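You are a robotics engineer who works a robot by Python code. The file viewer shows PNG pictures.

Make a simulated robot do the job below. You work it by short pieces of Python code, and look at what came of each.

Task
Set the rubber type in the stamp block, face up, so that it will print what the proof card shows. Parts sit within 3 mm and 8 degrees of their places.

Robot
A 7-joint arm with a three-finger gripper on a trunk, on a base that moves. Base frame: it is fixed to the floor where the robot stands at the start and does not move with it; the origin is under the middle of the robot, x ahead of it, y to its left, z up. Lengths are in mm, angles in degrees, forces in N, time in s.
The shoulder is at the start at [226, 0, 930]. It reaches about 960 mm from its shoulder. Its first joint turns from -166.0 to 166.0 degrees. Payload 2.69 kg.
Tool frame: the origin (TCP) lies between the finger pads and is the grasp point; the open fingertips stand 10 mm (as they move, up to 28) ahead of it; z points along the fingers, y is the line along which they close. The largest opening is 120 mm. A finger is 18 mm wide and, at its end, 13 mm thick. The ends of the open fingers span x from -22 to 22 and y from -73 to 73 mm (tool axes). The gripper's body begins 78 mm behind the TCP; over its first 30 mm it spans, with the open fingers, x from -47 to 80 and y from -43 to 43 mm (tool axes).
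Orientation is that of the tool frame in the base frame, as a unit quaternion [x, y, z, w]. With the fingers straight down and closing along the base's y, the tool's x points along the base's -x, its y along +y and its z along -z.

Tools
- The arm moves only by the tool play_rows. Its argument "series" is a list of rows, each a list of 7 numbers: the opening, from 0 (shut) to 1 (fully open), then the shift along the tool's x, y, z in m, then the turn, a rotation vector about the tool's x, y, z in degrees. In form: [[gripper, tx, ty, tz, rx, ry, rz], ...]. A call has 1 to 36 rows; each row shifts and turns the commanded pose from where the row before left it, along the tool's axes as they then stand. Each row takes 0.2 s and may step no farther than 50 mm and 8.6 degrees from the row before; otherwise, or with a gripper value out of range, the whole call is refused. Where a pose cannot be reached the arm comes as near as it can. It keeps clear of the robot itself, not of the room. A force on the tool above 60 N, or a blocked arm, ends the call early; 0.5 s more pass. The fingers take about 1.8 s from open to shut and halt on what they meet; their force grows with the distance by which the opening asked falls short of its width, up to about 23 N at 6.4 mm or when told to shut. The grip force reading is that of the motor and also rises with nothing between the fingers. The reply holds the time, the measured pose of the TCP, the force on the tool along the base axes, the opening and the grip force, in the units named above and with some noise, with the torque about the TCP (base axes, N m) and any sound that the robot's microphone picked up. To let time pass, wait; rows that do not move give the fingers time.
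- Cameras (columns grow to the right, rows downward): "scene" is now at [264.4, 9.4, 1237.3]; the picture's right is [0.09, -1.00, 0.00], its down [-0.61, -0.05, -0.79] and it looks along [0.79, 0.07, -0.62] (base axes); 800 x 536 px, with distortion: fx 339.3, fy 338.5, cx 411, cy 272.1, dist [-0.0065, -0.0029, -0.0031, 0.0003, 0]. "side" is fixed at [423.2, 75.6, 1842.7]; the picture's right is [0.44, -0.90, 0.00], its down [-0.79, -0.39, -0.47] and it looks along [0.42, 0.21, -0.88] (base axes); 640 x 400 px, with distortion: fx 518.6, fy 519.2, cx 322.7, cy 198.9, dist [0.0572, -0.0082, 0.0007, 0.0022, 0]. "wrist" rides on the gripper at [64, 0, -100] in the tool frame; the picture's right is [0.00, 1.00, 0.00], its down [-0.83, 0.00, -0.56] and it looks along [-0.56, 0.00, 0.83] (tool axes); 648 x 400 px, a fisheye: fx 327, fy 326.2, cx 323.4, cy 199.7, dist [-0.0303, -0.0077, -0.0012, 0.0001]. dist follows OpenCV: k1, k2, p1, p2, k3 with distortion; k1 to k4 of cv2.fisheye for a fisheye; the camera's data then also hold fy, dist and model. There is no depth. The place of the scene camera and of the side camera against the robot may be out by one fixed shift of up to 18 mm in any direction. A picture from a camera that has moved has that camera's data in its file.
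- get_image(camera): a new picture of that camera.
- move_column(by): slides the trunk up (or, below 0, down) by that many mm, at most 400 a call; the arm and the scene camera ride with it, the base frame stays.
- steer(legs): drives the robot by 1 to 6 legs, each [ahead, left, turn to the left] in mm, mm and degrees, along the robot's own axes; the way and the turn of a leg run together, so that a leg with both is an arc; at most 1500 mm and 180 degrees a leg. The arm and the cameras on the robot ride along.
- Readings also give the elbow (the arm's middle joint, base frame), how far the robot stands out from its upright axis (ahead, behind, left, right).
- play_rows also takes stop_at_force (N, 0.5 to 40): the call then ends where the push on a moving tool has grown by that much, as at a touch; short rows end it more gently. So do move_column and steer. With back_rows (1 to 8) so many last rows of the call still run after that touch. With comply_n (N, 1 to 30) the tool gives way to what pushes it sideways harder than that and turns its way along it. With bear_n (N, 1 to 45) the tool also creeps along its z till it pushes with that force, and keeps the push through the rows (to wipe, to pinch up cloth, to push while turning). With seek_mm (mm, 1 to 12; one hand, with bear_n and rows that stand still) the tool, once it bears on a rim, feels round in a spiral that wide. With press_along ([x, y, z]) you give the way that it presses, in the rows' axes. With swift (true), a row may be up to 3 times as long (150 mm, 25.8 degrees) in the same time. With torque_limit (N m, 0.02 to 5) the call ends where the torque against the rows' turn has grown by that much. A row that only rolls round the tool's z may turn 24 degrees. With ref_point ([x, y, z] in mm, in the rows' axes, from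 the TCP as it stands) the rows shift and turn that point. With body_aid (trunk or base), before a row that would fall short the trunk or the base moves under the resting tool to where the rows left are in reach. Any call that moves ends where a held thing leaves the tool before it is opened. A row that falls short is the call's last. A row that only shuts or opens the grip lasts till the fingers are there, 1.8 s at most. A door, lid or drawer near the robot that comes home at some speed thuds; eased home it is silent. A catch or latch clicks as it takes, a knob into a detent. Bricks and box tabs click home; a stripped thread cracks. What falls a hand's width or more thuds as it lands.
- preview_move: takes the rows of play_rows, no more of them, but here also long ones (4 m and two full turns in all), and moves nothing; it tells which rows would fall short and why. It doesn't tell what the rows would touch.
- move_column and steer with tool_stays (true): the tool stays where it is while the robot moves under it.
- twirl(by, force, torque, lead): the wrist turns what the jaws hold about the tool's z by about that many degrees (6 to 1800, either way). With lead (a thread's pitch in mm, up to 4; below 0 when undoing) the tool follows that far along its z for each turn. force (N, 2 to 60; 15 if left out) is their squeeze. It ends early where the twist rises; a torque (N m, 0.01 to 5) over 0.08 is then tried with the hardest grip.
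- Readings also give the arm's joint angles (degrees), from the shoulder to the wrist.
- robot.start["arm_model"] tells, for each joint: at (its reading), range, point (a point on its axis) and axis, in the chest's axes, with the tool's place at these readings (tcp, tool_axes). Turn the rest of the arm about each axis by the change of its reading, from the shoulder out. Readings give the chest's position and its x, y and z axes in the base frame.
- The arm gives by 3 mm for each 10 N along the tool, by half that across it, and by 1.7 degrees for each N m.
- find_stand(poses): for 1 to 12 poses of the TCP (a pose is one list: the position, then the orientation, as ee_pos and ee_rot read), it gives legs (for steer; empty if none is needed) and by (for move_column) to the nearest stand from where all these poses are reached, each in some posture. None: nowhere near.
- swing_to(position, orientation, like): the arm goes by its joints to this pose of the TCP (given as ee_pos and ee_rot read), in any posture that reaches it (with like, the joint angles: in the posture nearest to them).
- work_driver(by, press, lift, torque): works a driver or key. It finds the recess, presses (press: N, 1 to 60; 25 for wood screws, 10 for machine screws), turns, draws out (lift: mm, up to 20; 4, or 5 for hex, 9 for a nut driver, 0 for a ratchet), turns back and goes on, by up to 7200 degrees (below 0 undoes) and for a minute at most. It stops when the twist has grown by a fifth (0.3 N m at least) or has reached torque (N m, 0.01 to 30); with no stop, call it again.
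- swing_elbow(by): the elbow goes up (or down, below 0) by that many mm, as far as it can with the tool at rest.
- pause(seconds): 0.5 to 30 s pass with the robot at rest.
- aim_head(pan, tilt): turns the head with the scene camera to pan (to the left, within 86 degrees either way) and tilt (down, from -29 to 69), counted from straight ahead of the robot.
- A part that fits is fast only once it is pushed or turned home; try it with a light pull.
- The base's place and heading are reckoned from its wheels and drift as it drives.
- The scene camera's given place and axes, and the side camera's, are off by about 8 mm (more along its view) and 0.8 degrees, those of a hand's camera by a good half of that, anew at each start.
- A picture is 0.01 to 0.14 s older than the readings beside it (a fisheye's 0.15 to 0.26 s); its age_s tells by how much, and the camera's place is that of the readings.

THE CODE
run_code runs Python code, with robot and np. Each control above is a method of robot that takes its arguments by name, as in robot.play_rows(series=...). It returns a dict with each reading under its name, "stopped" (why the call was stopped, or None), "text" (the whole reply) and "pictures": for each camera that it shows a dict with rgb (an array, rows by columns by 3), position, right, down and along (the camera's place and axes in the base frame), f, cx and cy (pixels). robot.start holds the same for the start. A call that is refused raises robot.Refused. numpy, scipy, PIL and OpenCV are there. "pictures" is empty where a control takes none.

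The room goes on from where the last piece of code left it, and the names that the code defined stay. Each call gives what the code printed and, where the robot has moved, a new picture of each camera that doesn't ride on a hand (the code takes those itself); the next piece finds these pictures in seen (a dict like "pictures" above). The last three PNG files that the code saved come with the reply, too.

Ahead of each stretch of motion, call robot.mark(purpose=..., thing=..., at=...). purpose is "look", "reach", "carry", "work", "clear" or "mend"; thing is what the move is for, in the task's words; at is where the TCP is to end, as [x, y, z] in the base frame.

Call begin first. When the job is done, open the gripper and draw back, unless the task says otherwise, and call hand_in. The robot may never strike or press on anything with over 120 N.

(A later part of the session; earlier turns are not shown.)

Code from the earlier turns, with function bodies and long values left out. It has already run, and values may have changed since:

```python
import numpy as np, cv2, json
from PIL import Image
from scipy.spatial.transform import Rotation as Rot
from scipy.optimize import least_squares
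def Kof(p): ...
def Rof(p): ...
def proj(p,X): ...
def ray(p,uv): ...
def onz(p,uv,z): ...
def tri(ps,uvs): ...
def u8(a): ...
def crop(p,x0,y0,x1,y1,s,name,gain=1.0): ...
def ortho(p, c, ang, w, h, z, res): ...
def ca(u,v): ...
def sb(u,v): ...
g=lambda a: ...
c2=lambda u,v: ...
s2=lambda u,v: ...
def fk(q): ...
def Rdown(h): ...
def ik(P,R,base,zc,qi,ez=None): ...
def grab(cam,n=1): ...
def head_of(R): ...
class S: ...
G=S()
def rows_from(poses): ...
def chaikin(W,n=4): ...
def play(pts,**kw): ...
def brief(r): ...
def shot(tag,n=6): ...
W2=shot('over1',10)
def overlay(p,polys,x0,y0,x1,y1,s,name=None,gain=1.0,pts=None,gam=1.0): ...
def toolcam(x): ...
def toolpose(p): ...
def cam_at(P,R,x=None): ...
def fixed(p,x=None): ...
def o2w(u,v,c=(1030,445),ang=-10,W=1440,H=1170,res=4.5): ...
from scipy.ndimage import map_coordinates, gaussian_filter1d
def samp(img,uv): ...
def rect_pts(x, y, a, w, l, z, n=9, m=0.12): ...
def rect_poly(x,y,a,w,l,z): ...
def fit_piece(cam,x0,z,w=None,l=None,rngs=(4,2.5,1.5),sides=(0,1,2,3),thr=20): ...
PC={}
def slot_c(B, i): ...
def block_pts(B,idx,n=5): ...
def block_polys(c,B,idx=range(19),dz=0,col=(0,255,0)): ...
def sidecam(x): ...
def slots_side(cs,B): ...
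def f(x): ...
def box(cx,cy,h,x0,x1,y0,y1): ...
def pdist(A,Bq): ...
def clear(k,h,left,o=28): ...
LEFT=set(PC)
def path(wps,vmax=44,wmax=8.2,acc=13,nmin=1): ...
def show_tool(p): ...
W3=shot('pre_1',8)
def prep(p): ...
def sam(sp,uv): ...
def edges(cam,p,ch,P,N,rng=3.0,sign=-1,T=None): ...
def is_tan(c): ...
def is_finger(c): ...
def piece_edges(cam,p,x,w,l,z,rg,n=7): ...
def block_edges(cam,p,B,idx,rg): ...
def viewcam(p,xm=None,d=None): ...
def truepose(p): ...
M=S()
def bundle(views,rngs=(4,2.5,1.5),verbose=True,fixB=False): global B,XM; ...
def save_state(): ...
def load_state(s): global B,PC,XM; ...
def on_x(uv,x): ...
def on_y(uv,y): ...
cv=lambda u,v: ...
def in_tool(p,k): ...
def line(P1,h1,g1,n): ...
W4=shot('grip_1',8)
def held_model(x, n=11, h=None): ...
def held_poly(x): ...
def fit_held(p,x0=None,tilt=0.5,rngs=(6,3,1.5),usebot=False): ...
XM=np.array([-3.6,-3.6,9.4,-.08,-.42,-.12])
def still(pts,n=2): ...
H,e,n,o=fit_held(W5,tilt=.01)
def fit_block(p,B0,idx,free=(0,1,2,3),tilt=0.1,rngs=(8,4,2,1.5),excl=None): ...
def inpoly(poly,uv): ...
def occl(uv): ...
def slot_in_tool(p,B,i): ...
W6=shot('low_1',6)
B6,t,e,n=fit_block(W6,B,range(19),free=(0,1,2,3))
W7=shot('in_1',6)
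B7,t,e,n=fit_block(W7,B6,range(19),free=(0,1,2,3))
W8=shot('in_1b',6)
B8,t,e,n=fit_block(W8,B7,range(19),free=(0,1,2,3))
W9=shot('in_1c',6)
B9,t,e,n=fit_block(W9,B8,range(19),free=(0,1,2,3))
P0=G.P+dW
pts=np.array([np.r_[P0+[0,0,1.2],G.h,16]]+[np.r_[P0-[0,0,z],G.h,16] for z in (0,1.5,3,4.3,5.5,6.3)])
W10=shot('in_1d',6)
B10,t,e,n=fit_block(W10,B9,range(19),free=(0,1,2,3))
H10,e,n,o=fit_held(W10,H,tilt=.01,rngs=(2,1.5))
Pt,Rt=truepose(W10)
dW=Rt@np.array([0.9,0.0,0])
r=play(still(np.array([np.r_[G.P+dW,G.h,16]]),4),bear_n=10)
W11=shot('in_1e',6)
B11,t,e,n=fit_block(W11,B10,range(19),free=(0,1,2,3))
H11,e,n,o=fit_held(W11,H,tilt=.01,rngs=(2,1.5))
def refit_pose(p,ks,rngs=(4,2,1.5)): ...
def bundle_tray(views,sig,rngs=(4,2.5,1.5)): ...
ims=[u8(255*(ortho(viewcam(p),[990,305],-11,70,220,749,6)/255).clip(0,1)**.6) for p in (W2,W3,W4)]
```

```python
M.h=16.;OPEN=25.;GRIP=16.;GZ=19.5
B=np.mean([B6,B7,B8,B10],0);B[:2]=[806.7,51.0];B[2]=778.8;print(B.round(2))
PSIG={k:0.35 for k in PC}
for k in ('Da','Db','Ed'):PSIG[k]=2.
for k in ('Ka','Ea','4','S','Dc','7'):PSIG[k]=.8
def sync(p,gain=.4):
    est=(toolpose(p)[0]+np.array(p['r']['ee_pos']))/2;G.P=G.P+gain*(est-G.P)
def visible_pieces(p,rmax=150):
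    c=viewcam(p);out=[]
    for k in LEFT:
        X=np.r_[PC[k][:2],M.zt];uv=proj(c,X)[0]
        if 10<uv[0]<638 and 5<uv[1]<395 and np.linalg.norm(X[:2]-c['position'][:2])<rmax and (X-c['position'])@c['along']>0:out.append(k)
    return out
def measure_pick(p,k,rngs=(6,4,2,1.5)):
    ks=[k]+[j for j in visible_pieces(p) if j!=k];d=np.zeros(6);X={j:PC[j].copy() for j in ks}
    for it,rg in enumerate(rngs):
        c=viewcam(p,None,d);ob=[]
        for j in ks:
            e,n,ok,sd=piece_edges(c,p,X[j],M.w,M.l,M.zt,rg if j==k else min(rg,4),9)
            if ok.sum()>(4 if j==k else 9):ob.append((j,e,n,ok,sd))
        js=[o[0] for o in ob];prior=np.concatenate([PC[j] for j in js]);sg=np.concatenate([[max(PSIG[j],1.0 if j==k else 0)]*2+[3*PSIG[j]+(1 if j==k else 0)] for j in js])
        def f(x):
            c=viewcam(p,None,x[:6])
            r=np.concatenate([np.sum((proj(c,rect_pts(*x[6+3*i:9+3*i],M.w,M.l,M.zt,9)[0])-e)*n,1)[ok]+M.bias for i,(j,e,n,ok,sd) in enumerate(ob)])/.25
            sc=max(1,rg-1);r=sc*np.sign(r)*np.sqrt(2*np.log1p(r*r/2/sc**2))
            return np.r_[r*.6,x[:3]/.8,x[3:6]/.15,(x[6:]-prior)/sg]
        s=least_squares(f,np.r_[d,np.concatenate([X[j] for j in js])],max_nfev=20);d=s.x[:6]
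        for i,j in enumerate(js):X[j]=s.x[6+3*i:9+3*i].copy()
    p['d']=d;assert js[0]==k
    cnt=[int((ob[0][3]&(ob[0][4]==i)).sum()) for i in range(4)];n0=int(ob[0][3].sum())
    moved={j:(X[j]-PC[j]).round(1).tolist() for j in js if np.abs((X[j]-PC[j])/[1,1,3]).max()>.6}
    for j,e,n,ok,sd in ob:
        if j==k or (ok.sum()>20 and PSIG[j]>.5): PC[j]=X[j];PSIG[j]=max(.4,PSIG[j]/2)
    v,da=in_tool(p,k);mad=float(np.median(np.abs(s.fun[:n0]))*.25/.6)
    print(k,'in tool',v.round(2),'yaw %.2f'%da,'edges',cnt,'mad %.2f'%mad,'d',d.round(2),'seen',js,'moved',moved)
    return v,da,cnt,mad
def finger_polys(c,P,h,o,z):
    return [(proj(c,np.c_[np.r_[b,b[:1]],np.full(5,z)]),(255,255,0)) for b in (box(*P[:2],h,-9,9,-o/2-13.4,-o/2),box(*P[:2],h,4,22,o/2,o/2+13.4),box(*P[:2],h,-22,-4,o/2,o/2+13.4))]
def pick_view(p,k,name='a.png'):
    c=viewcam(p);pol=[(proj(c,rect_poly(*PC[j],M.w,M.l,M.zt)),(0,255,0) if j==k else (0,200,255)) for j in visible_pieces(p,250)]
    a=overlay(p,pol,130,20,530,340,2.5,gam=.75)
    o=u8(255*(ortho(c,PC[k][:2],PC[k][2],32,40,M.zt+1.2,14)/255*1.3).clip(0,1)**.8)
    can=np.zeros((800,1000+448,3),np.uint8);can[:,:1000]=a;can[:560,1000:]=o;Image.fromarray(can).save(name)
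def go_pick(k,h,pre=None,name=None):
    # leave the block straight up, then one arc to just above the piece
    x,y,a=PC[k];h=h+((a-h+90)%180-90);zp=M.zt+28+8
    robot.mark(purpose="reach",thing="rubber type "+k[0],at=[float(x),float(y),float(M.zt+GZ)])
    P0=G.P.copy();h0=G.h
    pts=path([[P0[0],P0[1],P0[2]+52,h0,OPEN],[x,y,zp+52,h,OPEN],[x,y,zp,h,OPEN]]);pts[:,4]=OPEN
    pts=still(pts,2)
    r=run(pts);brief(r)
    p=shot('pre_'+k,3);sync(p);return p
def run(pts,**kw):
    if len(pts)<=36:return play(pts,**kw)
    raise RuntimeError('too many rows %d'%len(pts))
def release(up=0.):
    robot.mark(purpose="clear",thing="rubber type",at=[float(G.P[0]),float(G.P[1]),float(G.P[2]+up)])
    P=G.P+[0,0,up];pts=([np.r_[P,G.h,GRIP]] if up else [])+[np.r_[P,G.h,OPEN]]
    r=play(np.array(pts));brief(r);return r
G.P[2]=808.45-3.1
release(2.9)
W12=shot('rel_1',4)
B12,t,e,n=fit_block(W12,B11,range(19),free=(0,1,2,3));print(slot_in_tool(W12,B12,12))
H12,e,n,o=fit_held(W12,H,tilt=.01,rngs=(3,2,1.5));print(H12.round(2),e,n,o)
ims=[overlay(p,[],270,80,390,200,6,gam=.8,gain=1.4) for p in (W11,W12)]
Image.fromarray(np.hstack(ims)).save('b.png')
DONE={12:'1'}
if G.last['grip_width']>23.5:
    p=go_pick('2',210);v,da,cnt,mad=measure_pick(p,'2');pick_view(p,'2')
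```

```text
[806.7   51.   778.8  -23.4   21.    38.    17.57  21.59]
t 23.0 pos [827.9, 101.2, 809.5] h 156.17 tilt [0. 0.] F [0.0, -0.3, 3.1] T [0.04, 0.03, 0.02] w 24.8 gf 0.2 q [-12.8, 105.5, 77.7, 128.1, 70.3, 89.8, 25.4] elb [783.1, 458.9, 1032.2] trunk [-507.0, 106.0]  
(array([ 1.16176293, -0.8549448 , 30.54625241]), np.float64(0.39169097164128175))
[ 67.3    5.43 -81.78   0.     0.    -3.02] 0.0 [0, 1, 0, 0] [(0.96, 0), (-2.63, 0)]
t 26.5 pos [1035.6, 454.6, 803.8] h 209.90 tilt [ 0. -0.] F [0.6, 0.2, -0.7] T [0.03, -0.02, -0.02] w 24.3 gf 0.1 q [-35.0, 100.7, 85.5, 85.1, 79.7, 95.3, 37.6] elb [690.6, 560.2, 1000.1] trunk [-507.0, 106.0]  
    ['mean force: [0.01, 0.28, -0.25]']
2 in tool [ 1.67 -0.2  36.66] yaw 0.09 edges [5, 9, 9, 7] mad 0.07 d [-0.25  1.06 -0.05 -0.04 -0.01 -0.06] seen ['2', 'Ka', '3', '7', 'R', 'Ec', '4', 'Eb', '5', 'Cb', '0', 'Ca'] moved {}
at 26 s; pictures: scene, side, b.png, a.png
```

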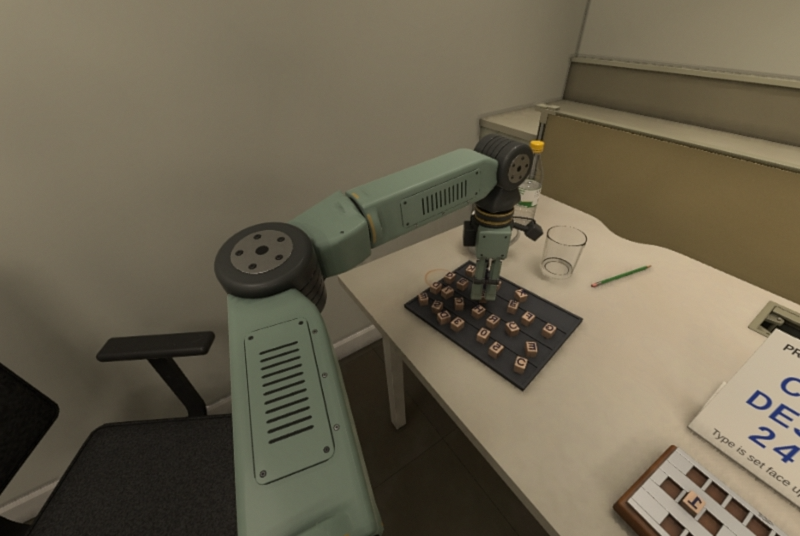

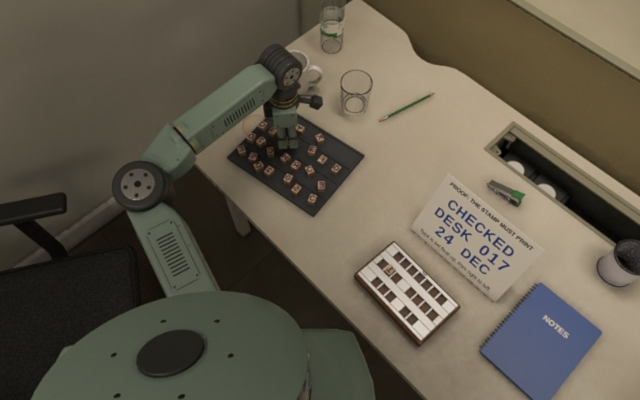

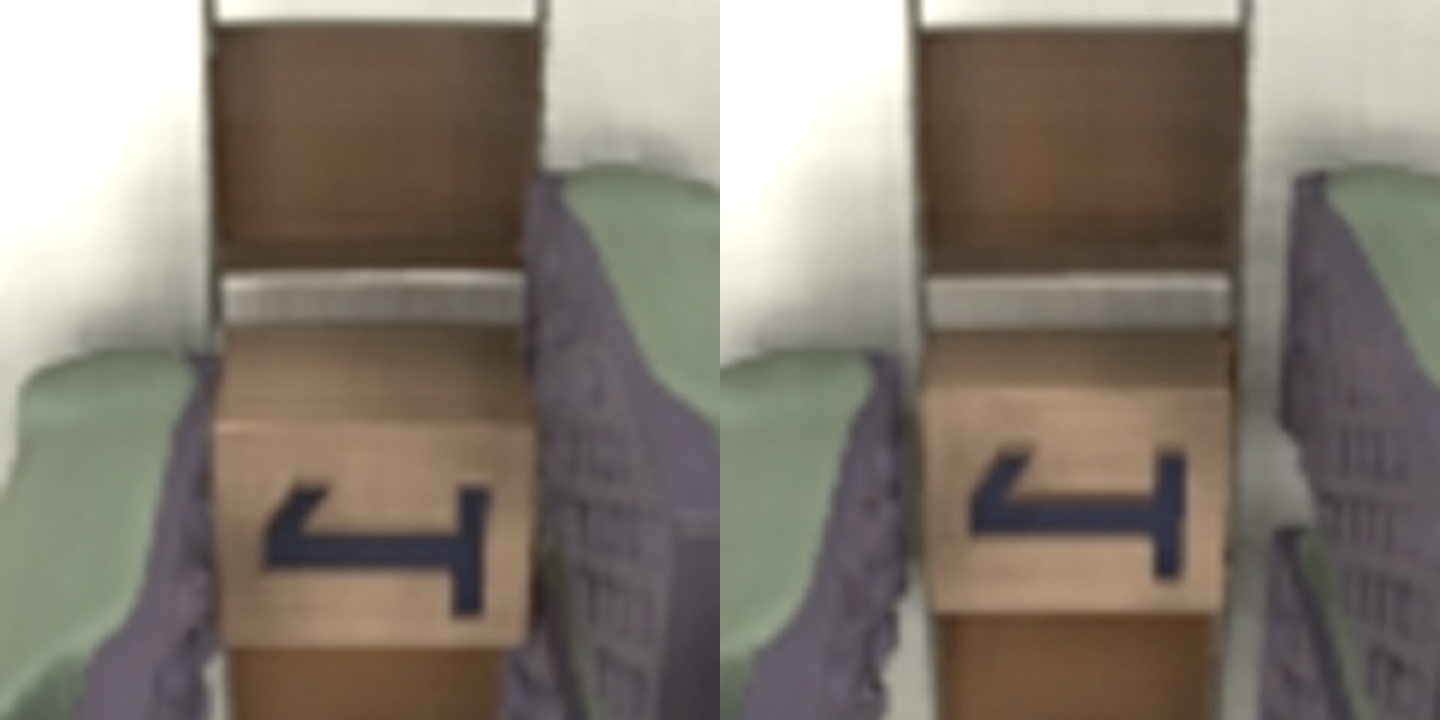

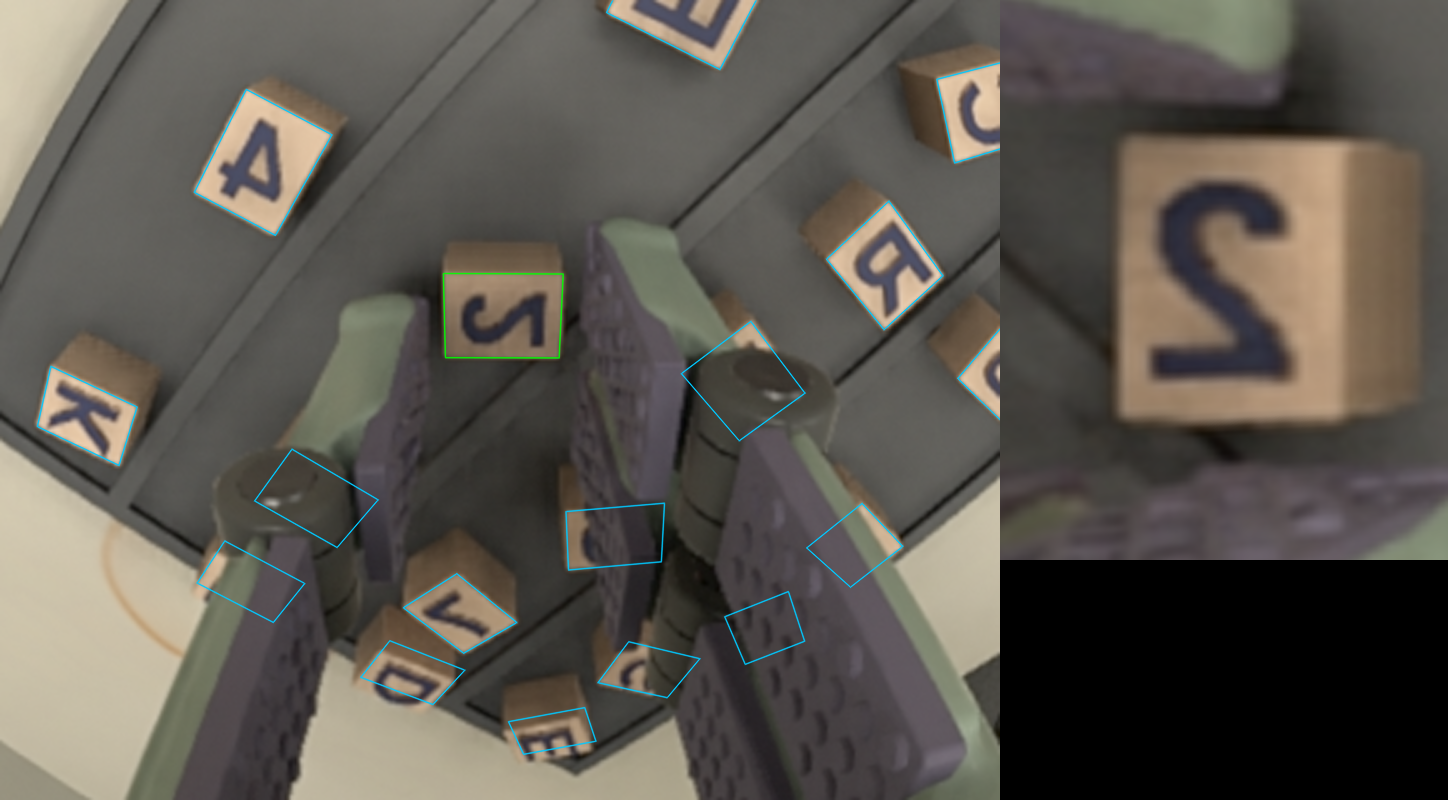

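```python
Wp2=p
H12,e,n,o=fit_held(W12,[0.3,-.5,24,0,0,0],tilt=.01,rngs=(4,2,1.5));print(H12.round(2),e,n,o)
C2=grab('scene',8);S2=grab('side',8)
def adj(p,x):
    c=dict(p);Mx=Rof(p)@Rot.from_rotvec(np.radians(x[3:6])).as_matrix().T;c.update(position=p['position']+x[:3],right=Mx[0],down=Mx[1],along=Mx[2]);return c
ims=[]
for p in (C2,S2):
    c=p if p is C2 else adj(S2,np.array([-6.94,-12.76,1.75,-.15,.36,-.6]))
    uv=proj(c,np.r_[slot_c(B,12),B[2]])[0];print(uv)
a=overlay(C2,block_polys(C2,B),640,455,750,536,9,gam=.8)
b=overlay(C2,[],665,475,725,525,16,'b.png',gam=.8)
Image.fromarray(a).save('a.png')
_=overlay(W12,block_polys(viewcam(W12),B12)+[(proj(toolcam(XM),held_poly(H12)),(255,0,0))],280,110,380,230,9,'c.png',gam=.7)
```

```text
[ 0.03 -1.18 23.98  0.   -0.    0.1 ] 0.482 [11, 11, 11, 11] [(3.1, 0), (1.84, 14)]
[679.72158311 500.55210163]
[389.67914634 270.33849274]
at 26 s; pictures: b.png, a.png, c.png
```

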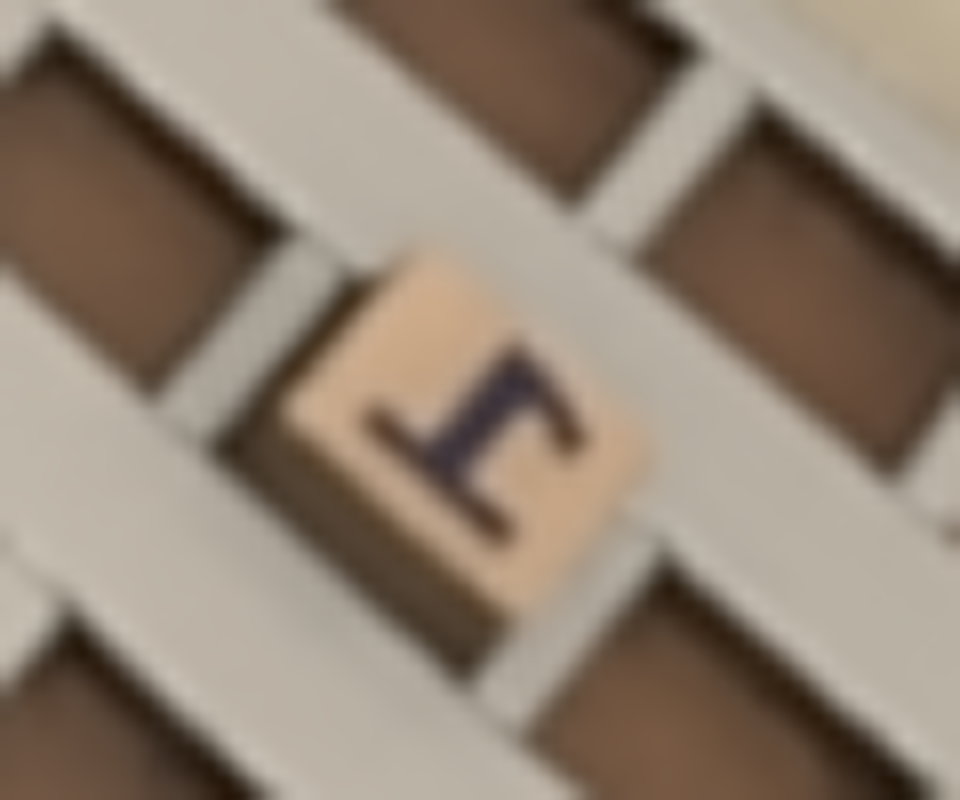

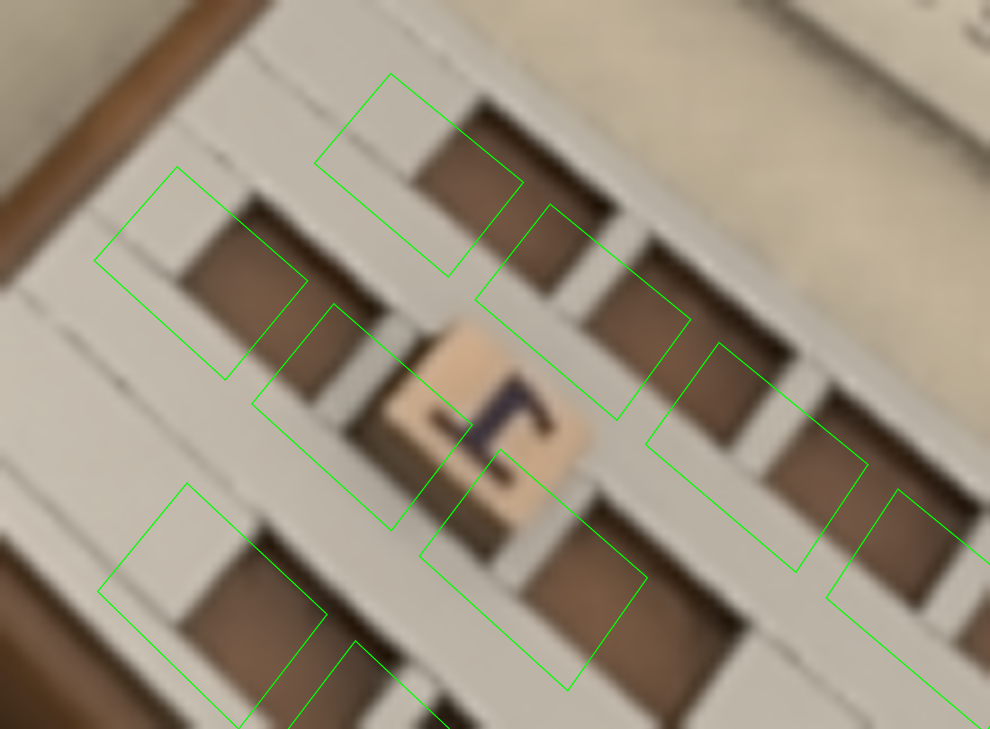

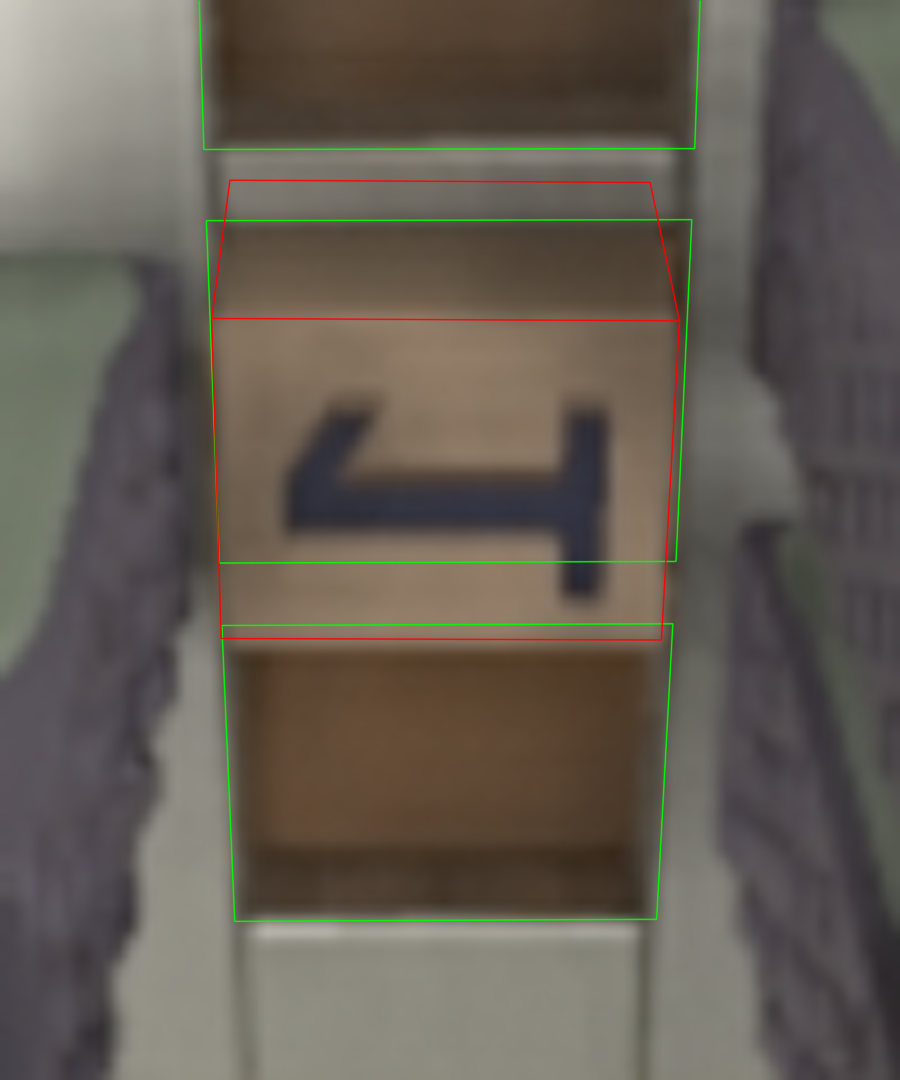

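```python
def fit_ext(p,B,idx,x0,rngs=(3,2,1.5),lim=None):
    x=np.array(x0,float);p.pop('spl',None)
    for rg in rngs:
        c=adj(p,x);P,N,sd=block_pts(B,idx);uv=proj(c,P);sp=prep(p)
        T=np.cross(N,[0,0,1.]);t=proj(c,P+.3*T)-uv;n=np.c_[t[:,1],-t[:,0]];n/=np.linalg.norm(n,axis=1)[:,None];n*=np.sign(np.sum(n*(proj(c,P+.3*N)-uv),1))[:,None]
        s=np.arange(-rg-1,rg+1.01,.1);pr=sam(sp[2],uv[:,None,:]+s[None,:,None]*n[:,None,:]);gr=gaussian_filter1d(pr,4,axis=1,order=1)*10
        i=np.argmax(gr[:,10:-10],1)+10;e=uv+s[i][:,None]*n;Hh,Ww=p['rgb'].shape[:2]
        ok=(gr[np.arange(len(i)),i]>15)&(uv[:,1]<Hh-4)&(uv[:,0]<Ww-4)
        f=lambda x:np.r_[(np.sum((proj(adj(p,x),P)-e)*n,1)[ok]-.2)/.25,x[:3]/12,x[3:]/.8]
        r_=least_squares(f,x,loss='cauchy');x=r_.x
    return x,np.median(np.abs(r_.fun))*.25,ok.sum()
idx=[i for i in range(19) if i!=12]
cp={13:(283,297),6:(515,197),5:(690,343),11:(633,612),4:(873,495),18:(290,637)}
f=lambda x:np.r_[np.concatenate([proj(adj(C2,x),np.r_[slot_c(B,i),B[2]])[0]-([640,455]+(np.array(uv)+.5)/9-.5) for i,uv in cp.items()])/.4,x[:3]/12,x[3:]/.8]
xs=least_squares(f,np.zeros(6)).x;xs,e,n=fit_ext(C2,B,idx,xs);print(xs.round(2),e,n)
cs=adj(C2,xs)
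cb=lambda u,v:np.array([665,475])+(np.array([u,v])+.5)/16-.5
cor=np.array([cb(425,238),cb(665,455),cb(520,622),cb(275,410)]);ctr=cor.mean(0)
cw=np.array([280,110])+(np.array([[212,318],[680,320],[660,650],[220,650.]])+.5)/9-.5
c12=viewcam(W12);sh=np.r_[B12[:2]-B[:2],B12[2]-B[2]];c12=dict(c12);c12['position']=c12['position']-sh
for zz in (4,6,8,10,12):
    a=onz(cs,cor,B[2]+zz);b=onz(c12,cw,B[2]+zz)
    R2=Rdown(156.6)[:2,:2]
    print(zz,'scene',(R2.T@(a.mean(0)[:2]-slot_c(B,12))).round(2),'wrist',(R2.T@(b.mean(0)[:2]-slot_c(B,12))).round(2),'size',np.linalg.norm(b-np.roll(b,-1,0),axis=1).round(2))
_=overlay(C2,block_polys(cs,B)+block_polys(cs,B,dz=-6,col=(255,255,0))+[(proj(cs,rect_poly(*slot_c(B,12),B[3],16,20,B[2]+10)),(255,0,0))],655,465,735,535,14,'a.png',gam=.7)
```

```text
[  9.65  -7.22 -14.56   0.62   0.35   0.97] 0.10274190752095425 124
4 scene [ 0.62 -3.94] wrist [-2.79 -0.25] size [20.46 16.93 20.48 16.99]
6 scene [ 0.39 -2.4 ] wrist [-1.73 -0.29] size [20.11 16.64 20.13 16.7 ]
8 scene [ 0.16 -0.87] wrist [-0.68 -0.32] size [19.76 16.35 19.78 16.41]
10 scene [-0.07  0.67] wrist [ 0.38 -0.36] size [19.41 16.06 19.43 16.12]
12 scene [-0.3  2.2] wrist [ 1.43 -0.39] size [19.06 15.78 19.08 15.83]
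at 26 s; pictures: a.png
```

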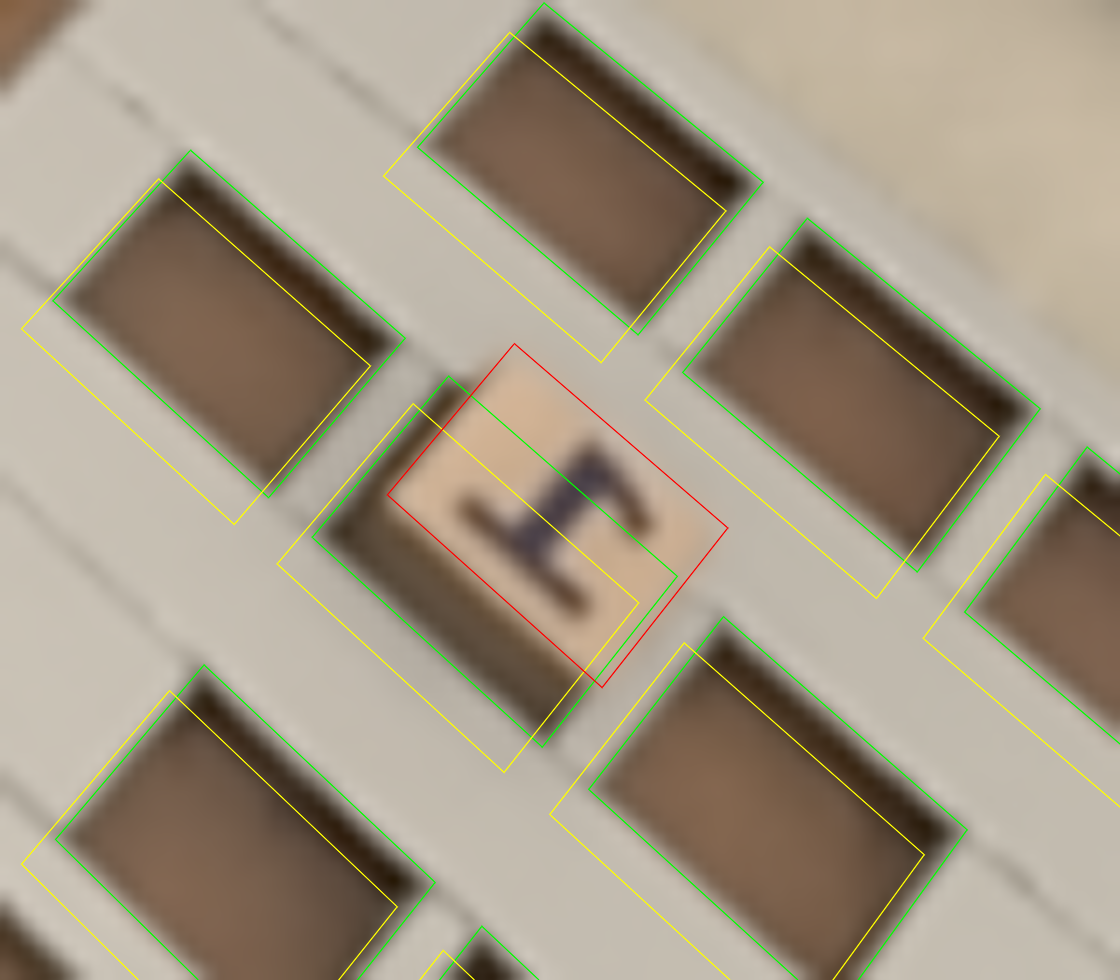

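```python
GZ=23.2;TIP=33.1
def rescale(p,Bp,s):
    c=viewcam(p);Bn=Bp.copy();Bn[:3]=c['position']+(Bp[:3]-c['position'])*s;Bn[4:]*=s;return Bn
Bs=np.array([rescale(p,Bp,21.5/21) for p,Bp in((W6,B6),(W7,B7),(W8,B8),(W10,B10),(W12,B12))]);B=Bs.mean(0);B[4:]=21.5,39,18.0,22.1;print(B.round(2))
def grasp(k,p,dy=0.):
    v,da=in_tool(p,k);Pt,Rt=truepose(p);tgt=G.P+Rt@(v-[0,dy,GZ]);h=G.h+da
    n=4;pts=line(tgt,h,OPEN,n);fr=np.array([.45,.9,1,1]);pts[:,:2]=G.P[:2]+fr[:,None]*(tgt-G.P)[:2];pts[:,3]=G.h+fr*da
    pts=np.r_[pts,[np.r_[tgt,h,OPEN]],[np.r_[tgt,h,GRIP]]]
    robot.mark(purpose="reach",thing="rubber type "+k[0],at=[float(a) for a in tgt])
    r=play(pts,stop_at_force=6);brief(r)
    q=shot('grip_'+k,4);Hh,e,n,o=fit_held(q,[0,0,GZ,0,0,0],tilt=.01,rngs=(4,2,1.5));print('held',Hh.round(2),e,n,o);q['H']=Hh
    return q
q=grasp('2',Wp2)
_=overlay(q,[(proj(toolcam(XM),held_poly(q['H'])),(255,0,0))],270,95,400,205,8,'a.png',gam=.7)
```

```text
[806.27  50.96 775.82 -23.4   21.5   39.    18.    22.1 ]
t 29.1 pos [1037.6, 452.7, 790.7] h 209.90 tilt [ 0. -0.] F [0.0, -0.3, 0.5] T [0.0, 0.01, 0.03] w 19.8 gf 13.5 q [-34.7, 99.7, 86.5, 85.3, 80.5, 94.3, 37.4] elb [694.9, 555.8, 994.7] trunk [-507.0, 106.0]  
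    ['mean force: [-0.06, 0.05, -0.02]']
held [-0.45 -0.04 21.97 -0.   -0.   -0.41] 0.22 [11, 11, 11, 11] [(-0.52, 7), (1.33, 1)]
at 29 s; pictures: scene, side, a.png
```

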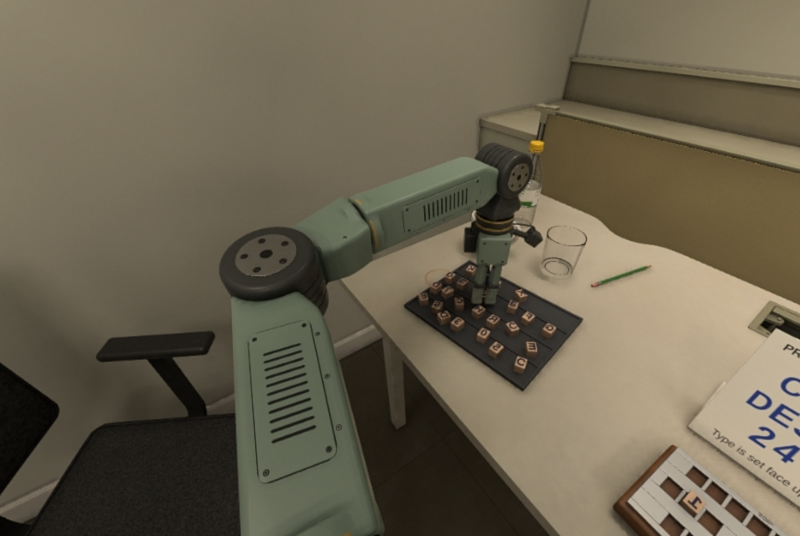

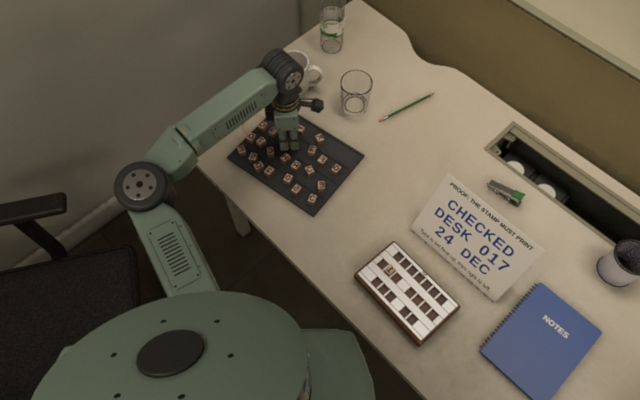

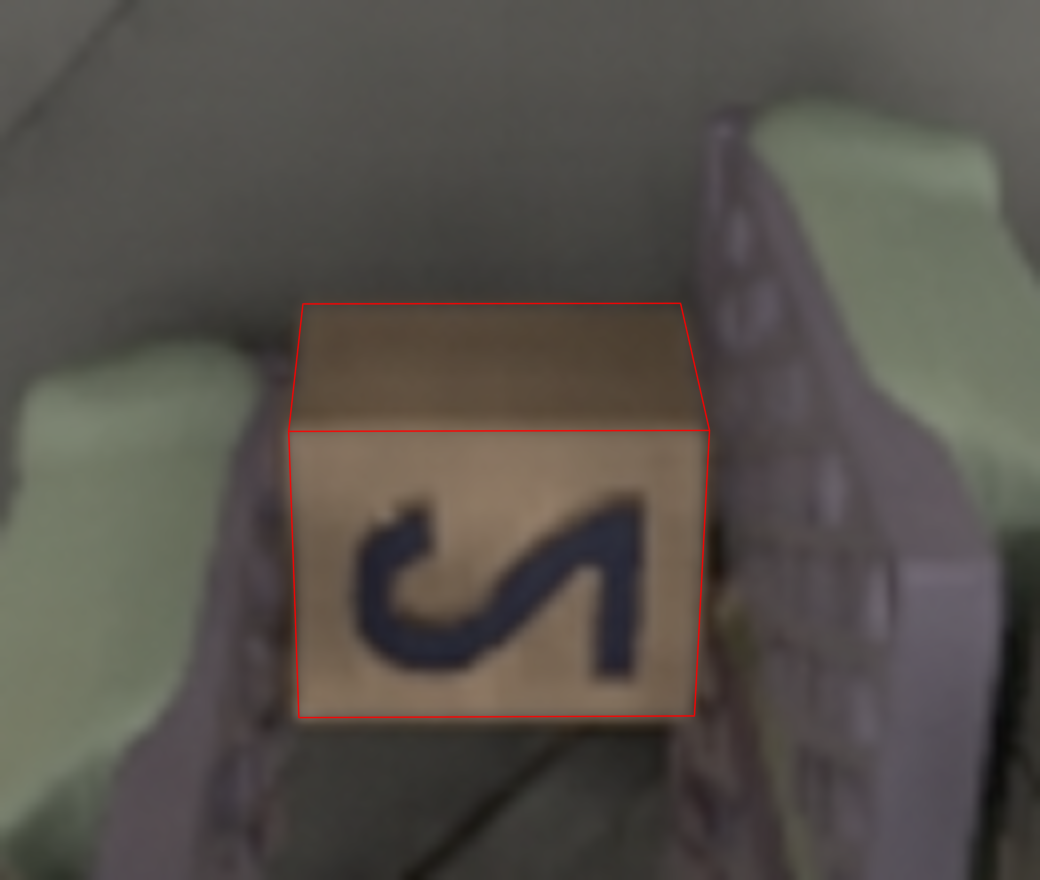

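```python
def tray_z(q,k):
    ks=[j for j in visible_pieces(q,140) if j!=k and PSIG[j]<.9];q['d']=np.zeros(6);c=viewcam(q)
    ks=[j for j in ks if piece_edges(c,q,PC[j],M.w,M.l,M.zt,4)[2].sum()>12]
    if len(ks)<2:return None,ks
    d,e=refit_pose(q,ks);P,R=truepose(q);return P[2]-M.zt,(ks,d,e)
def held_fix(q,z,x0):
    tc=toolcam(XM);x=np.array(x0,float);o=tc['position'];x[:3]=o+(x[:3]-o)*(z-o[2])/(x[2]-o[2]);return x
print(tray_z(q,'2'))
LEFT.add('1');print(tray_z(W4,'1'));LEFT.discard('1')
U=np.array([-.85,-.52,0]);U/=np.linalg.norm(U)
def carry(k,i,hp,Hh):
    hp=hp+((B[3]-hp+90)%180-90);Rn=Rdown(hp);c=np.r_[slot_c(B,i),B[2]]
    fin=c-Rn@np.r_[Hh[:2],TIP+.6];hov=c-Rn@np.r_[Hh[:2],Hh[2]+M.h+13]-2.5*U
    robot.mark(purpose="carry",thing="rubber type "+k[0],at=[float(a) for a in fin])
    P0=G.P.copy();h0=G.h
    pts=path([[P0[0],P0[1],P0[2]+75,h0,GRIP],[*(hov-22*U+[0,0,40]),hp,GRIP],[*hov,hp,GRIP]]);pts[:,4]=GRIP
    r=run(still(pts,2));brief(r);LEFT.discard(k)
    p=shot('hov_'+k,4);sync(p);return p
def piece_mask(done):
    def ex(c,P):
        uv=proj(c,P);m=np.zeros(len(P),bool)
        for i in done:
            pts=np.r_[rect_poly(*slot_c(B,i),B[3],19.5,23.5,B[2]+10.5),rect_poly(*slot_c(B,i),B[3],19.5,23.5,B[2])]
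            m|=inpoly(cv2.convexHull(proj(c,pts).astype(np.float32))[:,0],uv)
        return m
    return ex
OCC=np.array([[585,465],[690,440],[870,435],[872,360],[935,355],[1000,375],[1085,540],[1215,560],[1225,700],[1420,1020],[1420,1400],[200,1400],[340,1020],[420,720],[515,660]])/3.4+[100,0]
def track(q,p,Hh):
    # shift of the held piece's face between two pictures, px
    tc=toolcam(XM);uv=proj(tc,held_poly(Hh)[:4]);x0,y0=np.floor(uv.min(0)+3).astype(int);x1,y1=np.ceil(uv.max(0)-3).astype(int)
    def nrm(p):
        g=p['rgb'][...,0].astype(np.float32);return cv2.GaussianBlur(g,(0,0),.7)/cv2.GaussianBlur(cv2.dilate(g,np.ones((9,9))),(0,0),3)
    a,b=nrm(q),nrm(p);ys,xs=np.mgrid[y0:y1,x0:x1];A=a[ys,xs];cx,cy=xs.mean(),ys.mean()
    res=cv2.matchTemplate(b[y0-10:y1+10,x0-10:x1+10],A,cv2.TM_CCOEFF_NORMED);_,mx,_,ml=cv2.minMaxLoc(res)
    def f(x):
        u=xs+x[0]-x[2]*(ys-cy)/100+x[3]*(xs-cx)/100;v=ys+x[1]+x[2]*(xs-cx)/100+x[3]*(ys-cy)/100
        return (map_coordinates(b,[v,u],order=1)*x[4]+x[5]-A).ravel()
    s=least_squares(f,[ml[0]-10+.01,ml[1]-10+.01,0.01,0.01,1,0],diff_step=None);return s.x[:4].round(2),round(mx,2)
def measure_place(p,i,q,Hh):
    idx=[j for j in range(19) if j not in DONE]
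    Bp,t,e,n=fit_block(p,B,idx,free=(0,1,2,3),rngs=(6,3,2,1.5),excl=piece_mask(DONE));p['B']=Bp
    v,da=slot_in_tool(p,Bp,i);tr=track(q,p,Hh)
    print('block',Bp[:4].round(2),'tilt',t.round(2),'mad',e,n,'slot',v.round(2),'yaw %.2f'%da,'slip',tr)
    return v,da,e,n,tr
def place_view(p,Hh,name='a.png'):
    c=viewcam(p);overlay(p,block_polys(c,p['B'])+[(proj(toolcam(XM),held_poly(Hh)),(255,0,0))],160,0,500,280,3.5,name,gam=.75)
Hh=q['H']
p=carry('2',14,156,Hh);v,da,e,n,tr=measure_place(p,14,q,Hh);place_view(p,Hh)
```

```text
(np.float64(22.37740836903788), (['Ka', '7', 'R', 'Ec', '4', 'Eb', 'Cb', '0'], array([ 0.08,  0.74, -1.  ,  0.14, -0.09, -0.09]), 0.11))
(np.float64(18.851256779997698), (['Kb', 'Ec', 'G'], array([-0.26,  0.13, -0.95, -0.21,  0.31, -0.01]), 0.09))
t 33.0 pos [749.7, 17.8, 826.0] h 156.90 tilt [-0.16  0.03] F [0.0, 0.4, -0.9] T [-0.01, 0.01, 0.03] w 19.8 gf 13.2 q [3.2, 108.9, 75.4, 129.6, 66.2, 88.7, 6.7] elb [818.8, 371.6, 1056.5] trunk [-507.0, 106.0]  
    ['mean force: [0.27, 0.38, 0.22]']
block [807.95  52.49 775.43 -23.37] tilt [-0.06 -0.37] mad 0.2 [47, 47, 27, 34] slot [-2.39  0.07 50.64] yaw -0.32 slip (array([ 0.01,  0.11,  0.01, -0.02]), 0.96)
at 33 s; pictures: scene, side, a.png
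```

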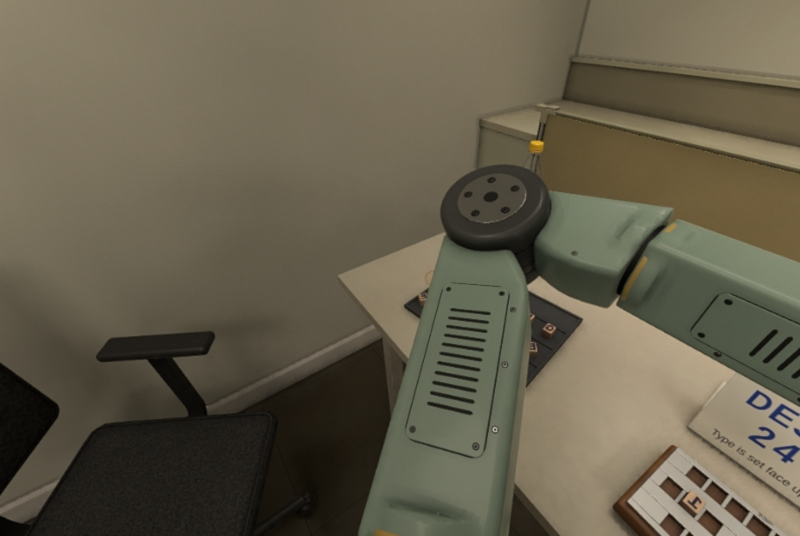

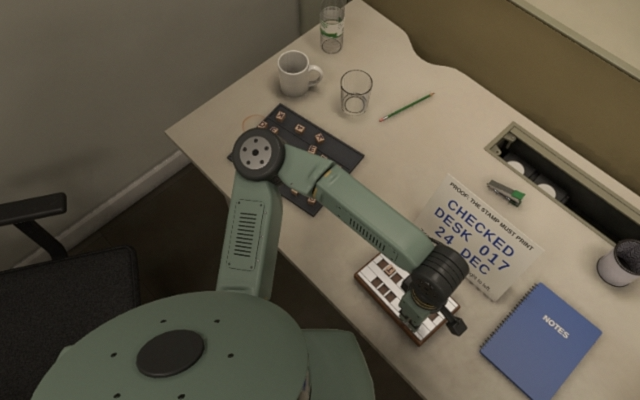

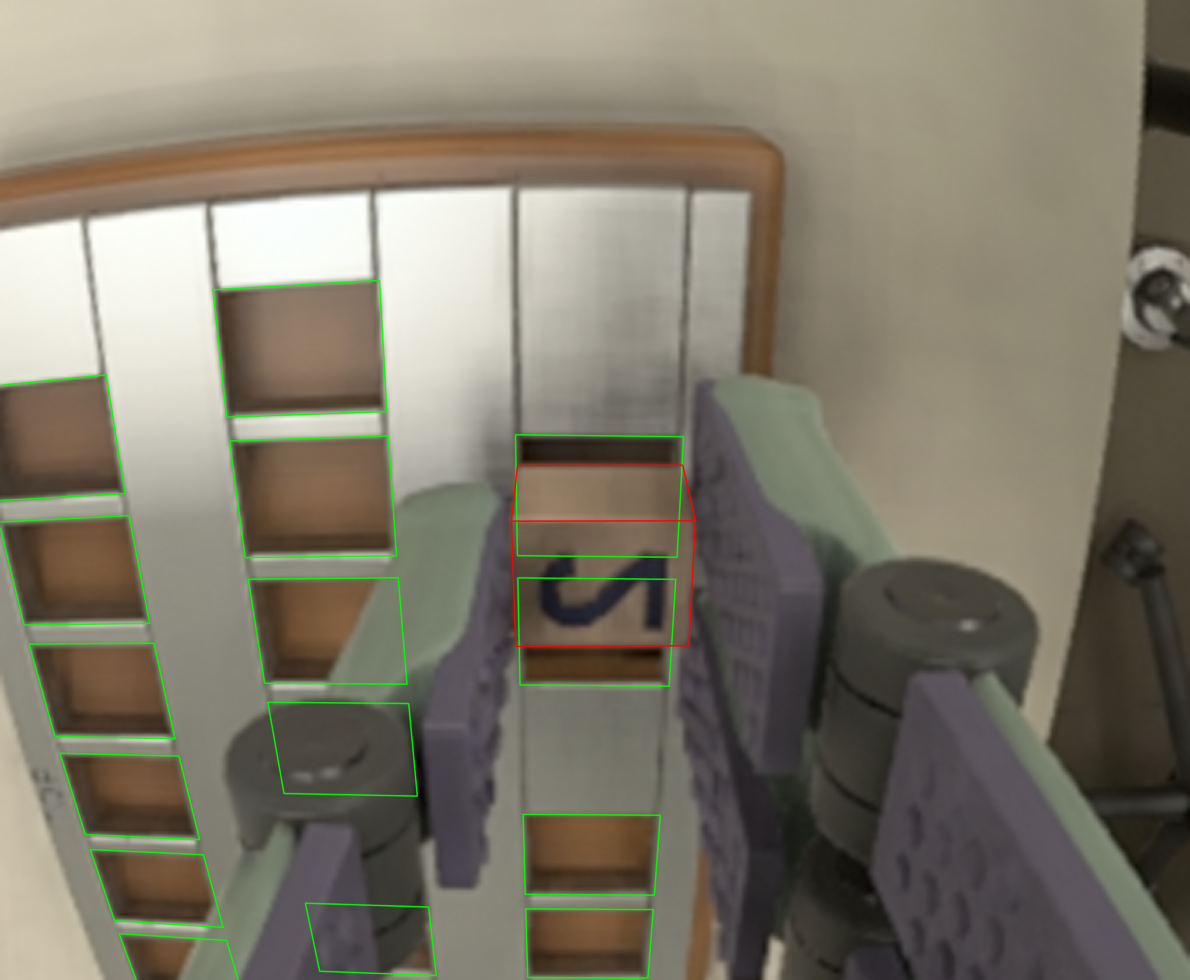

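```python
def sync(p,gain=0):pass
Hh=held_fix(q,22.2,q['H']);print(Hh)
XOFF=np.array([-0.1,0.0])
def err_tool(v,Hh): return v[:2]-Hh[:2]-XOFF
def lower(p,v,da,Hh,gap,comp=(0,0,0),fr=(.35,.8,1,1),**kw):
    Pt,Rt=truepose(p);e=err_tool(v,Hh)
    dW=Rt@np.r_[v[:2]-Hh[:2]-XOFF,v[2]-Hh[2]-M.h]+comp;tgt=G.P+dW+[0,0,gap]
    n=len(fr);pts=line(tgt,G.h+da,GRIP,n);pts[:,:2]=G.P[:2]+np.array(fr)[:,None]*(tgt-G.P)[:2]
    r=play(still(pts,2),**kw);brief(r);return dW
SLOTCMD={}
Pt,Rt=truepose(p);SLOTCMD[14]=G.P+Rt@v
dW=lower(p,v,da,Hh,3,comp=np.array([.28,.29,0]));print(dW)
p2=shot('low_2',4);v2,da2,e,n,tr=measure_place(p2,14,q,Hh);print('err',err_tool(v2,Hh),'realised',v-v2);place_view(p2,Hh)
```

```text
[-0.57599909 -0.02828848 22.2        -0.00009381 -0.00090652 -0.41326513]
t 34.3 pos [753.0, 18.9, 815.8] h 156.33 tilt [-0.06  0.1 ] F [0.3, 0.5, 0.4] T [-0.01, -0.01, 0.02] w 19.8 gf 13.2 q [2.9, 108.2, 76.6, 130.3, 67.5, 88.0, 7.2] elb [824.7, 376.0, 1050.5] trunk [-507.0, 106.0]  
    ['mean force: [0.25, -0.17, -0.17]']
[  0.9108208    1.90098229 -12.44084846]
block [807.48  51.26 777.17 -23.24] tilt [-0.52 -0.1 ] mad 0.193 [46, 28, 28, 1] slot [ 2.48  0.89 40.91] yaw 0.38 slip (array([-0.01,  0.1 , -0.98, -0.02]), 0.97)
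err [3.15361791 0.92165868] realised [-4.87000725 -0.81867861  9.73389659]
at 34 s; pictures: scene, side, a.png
```

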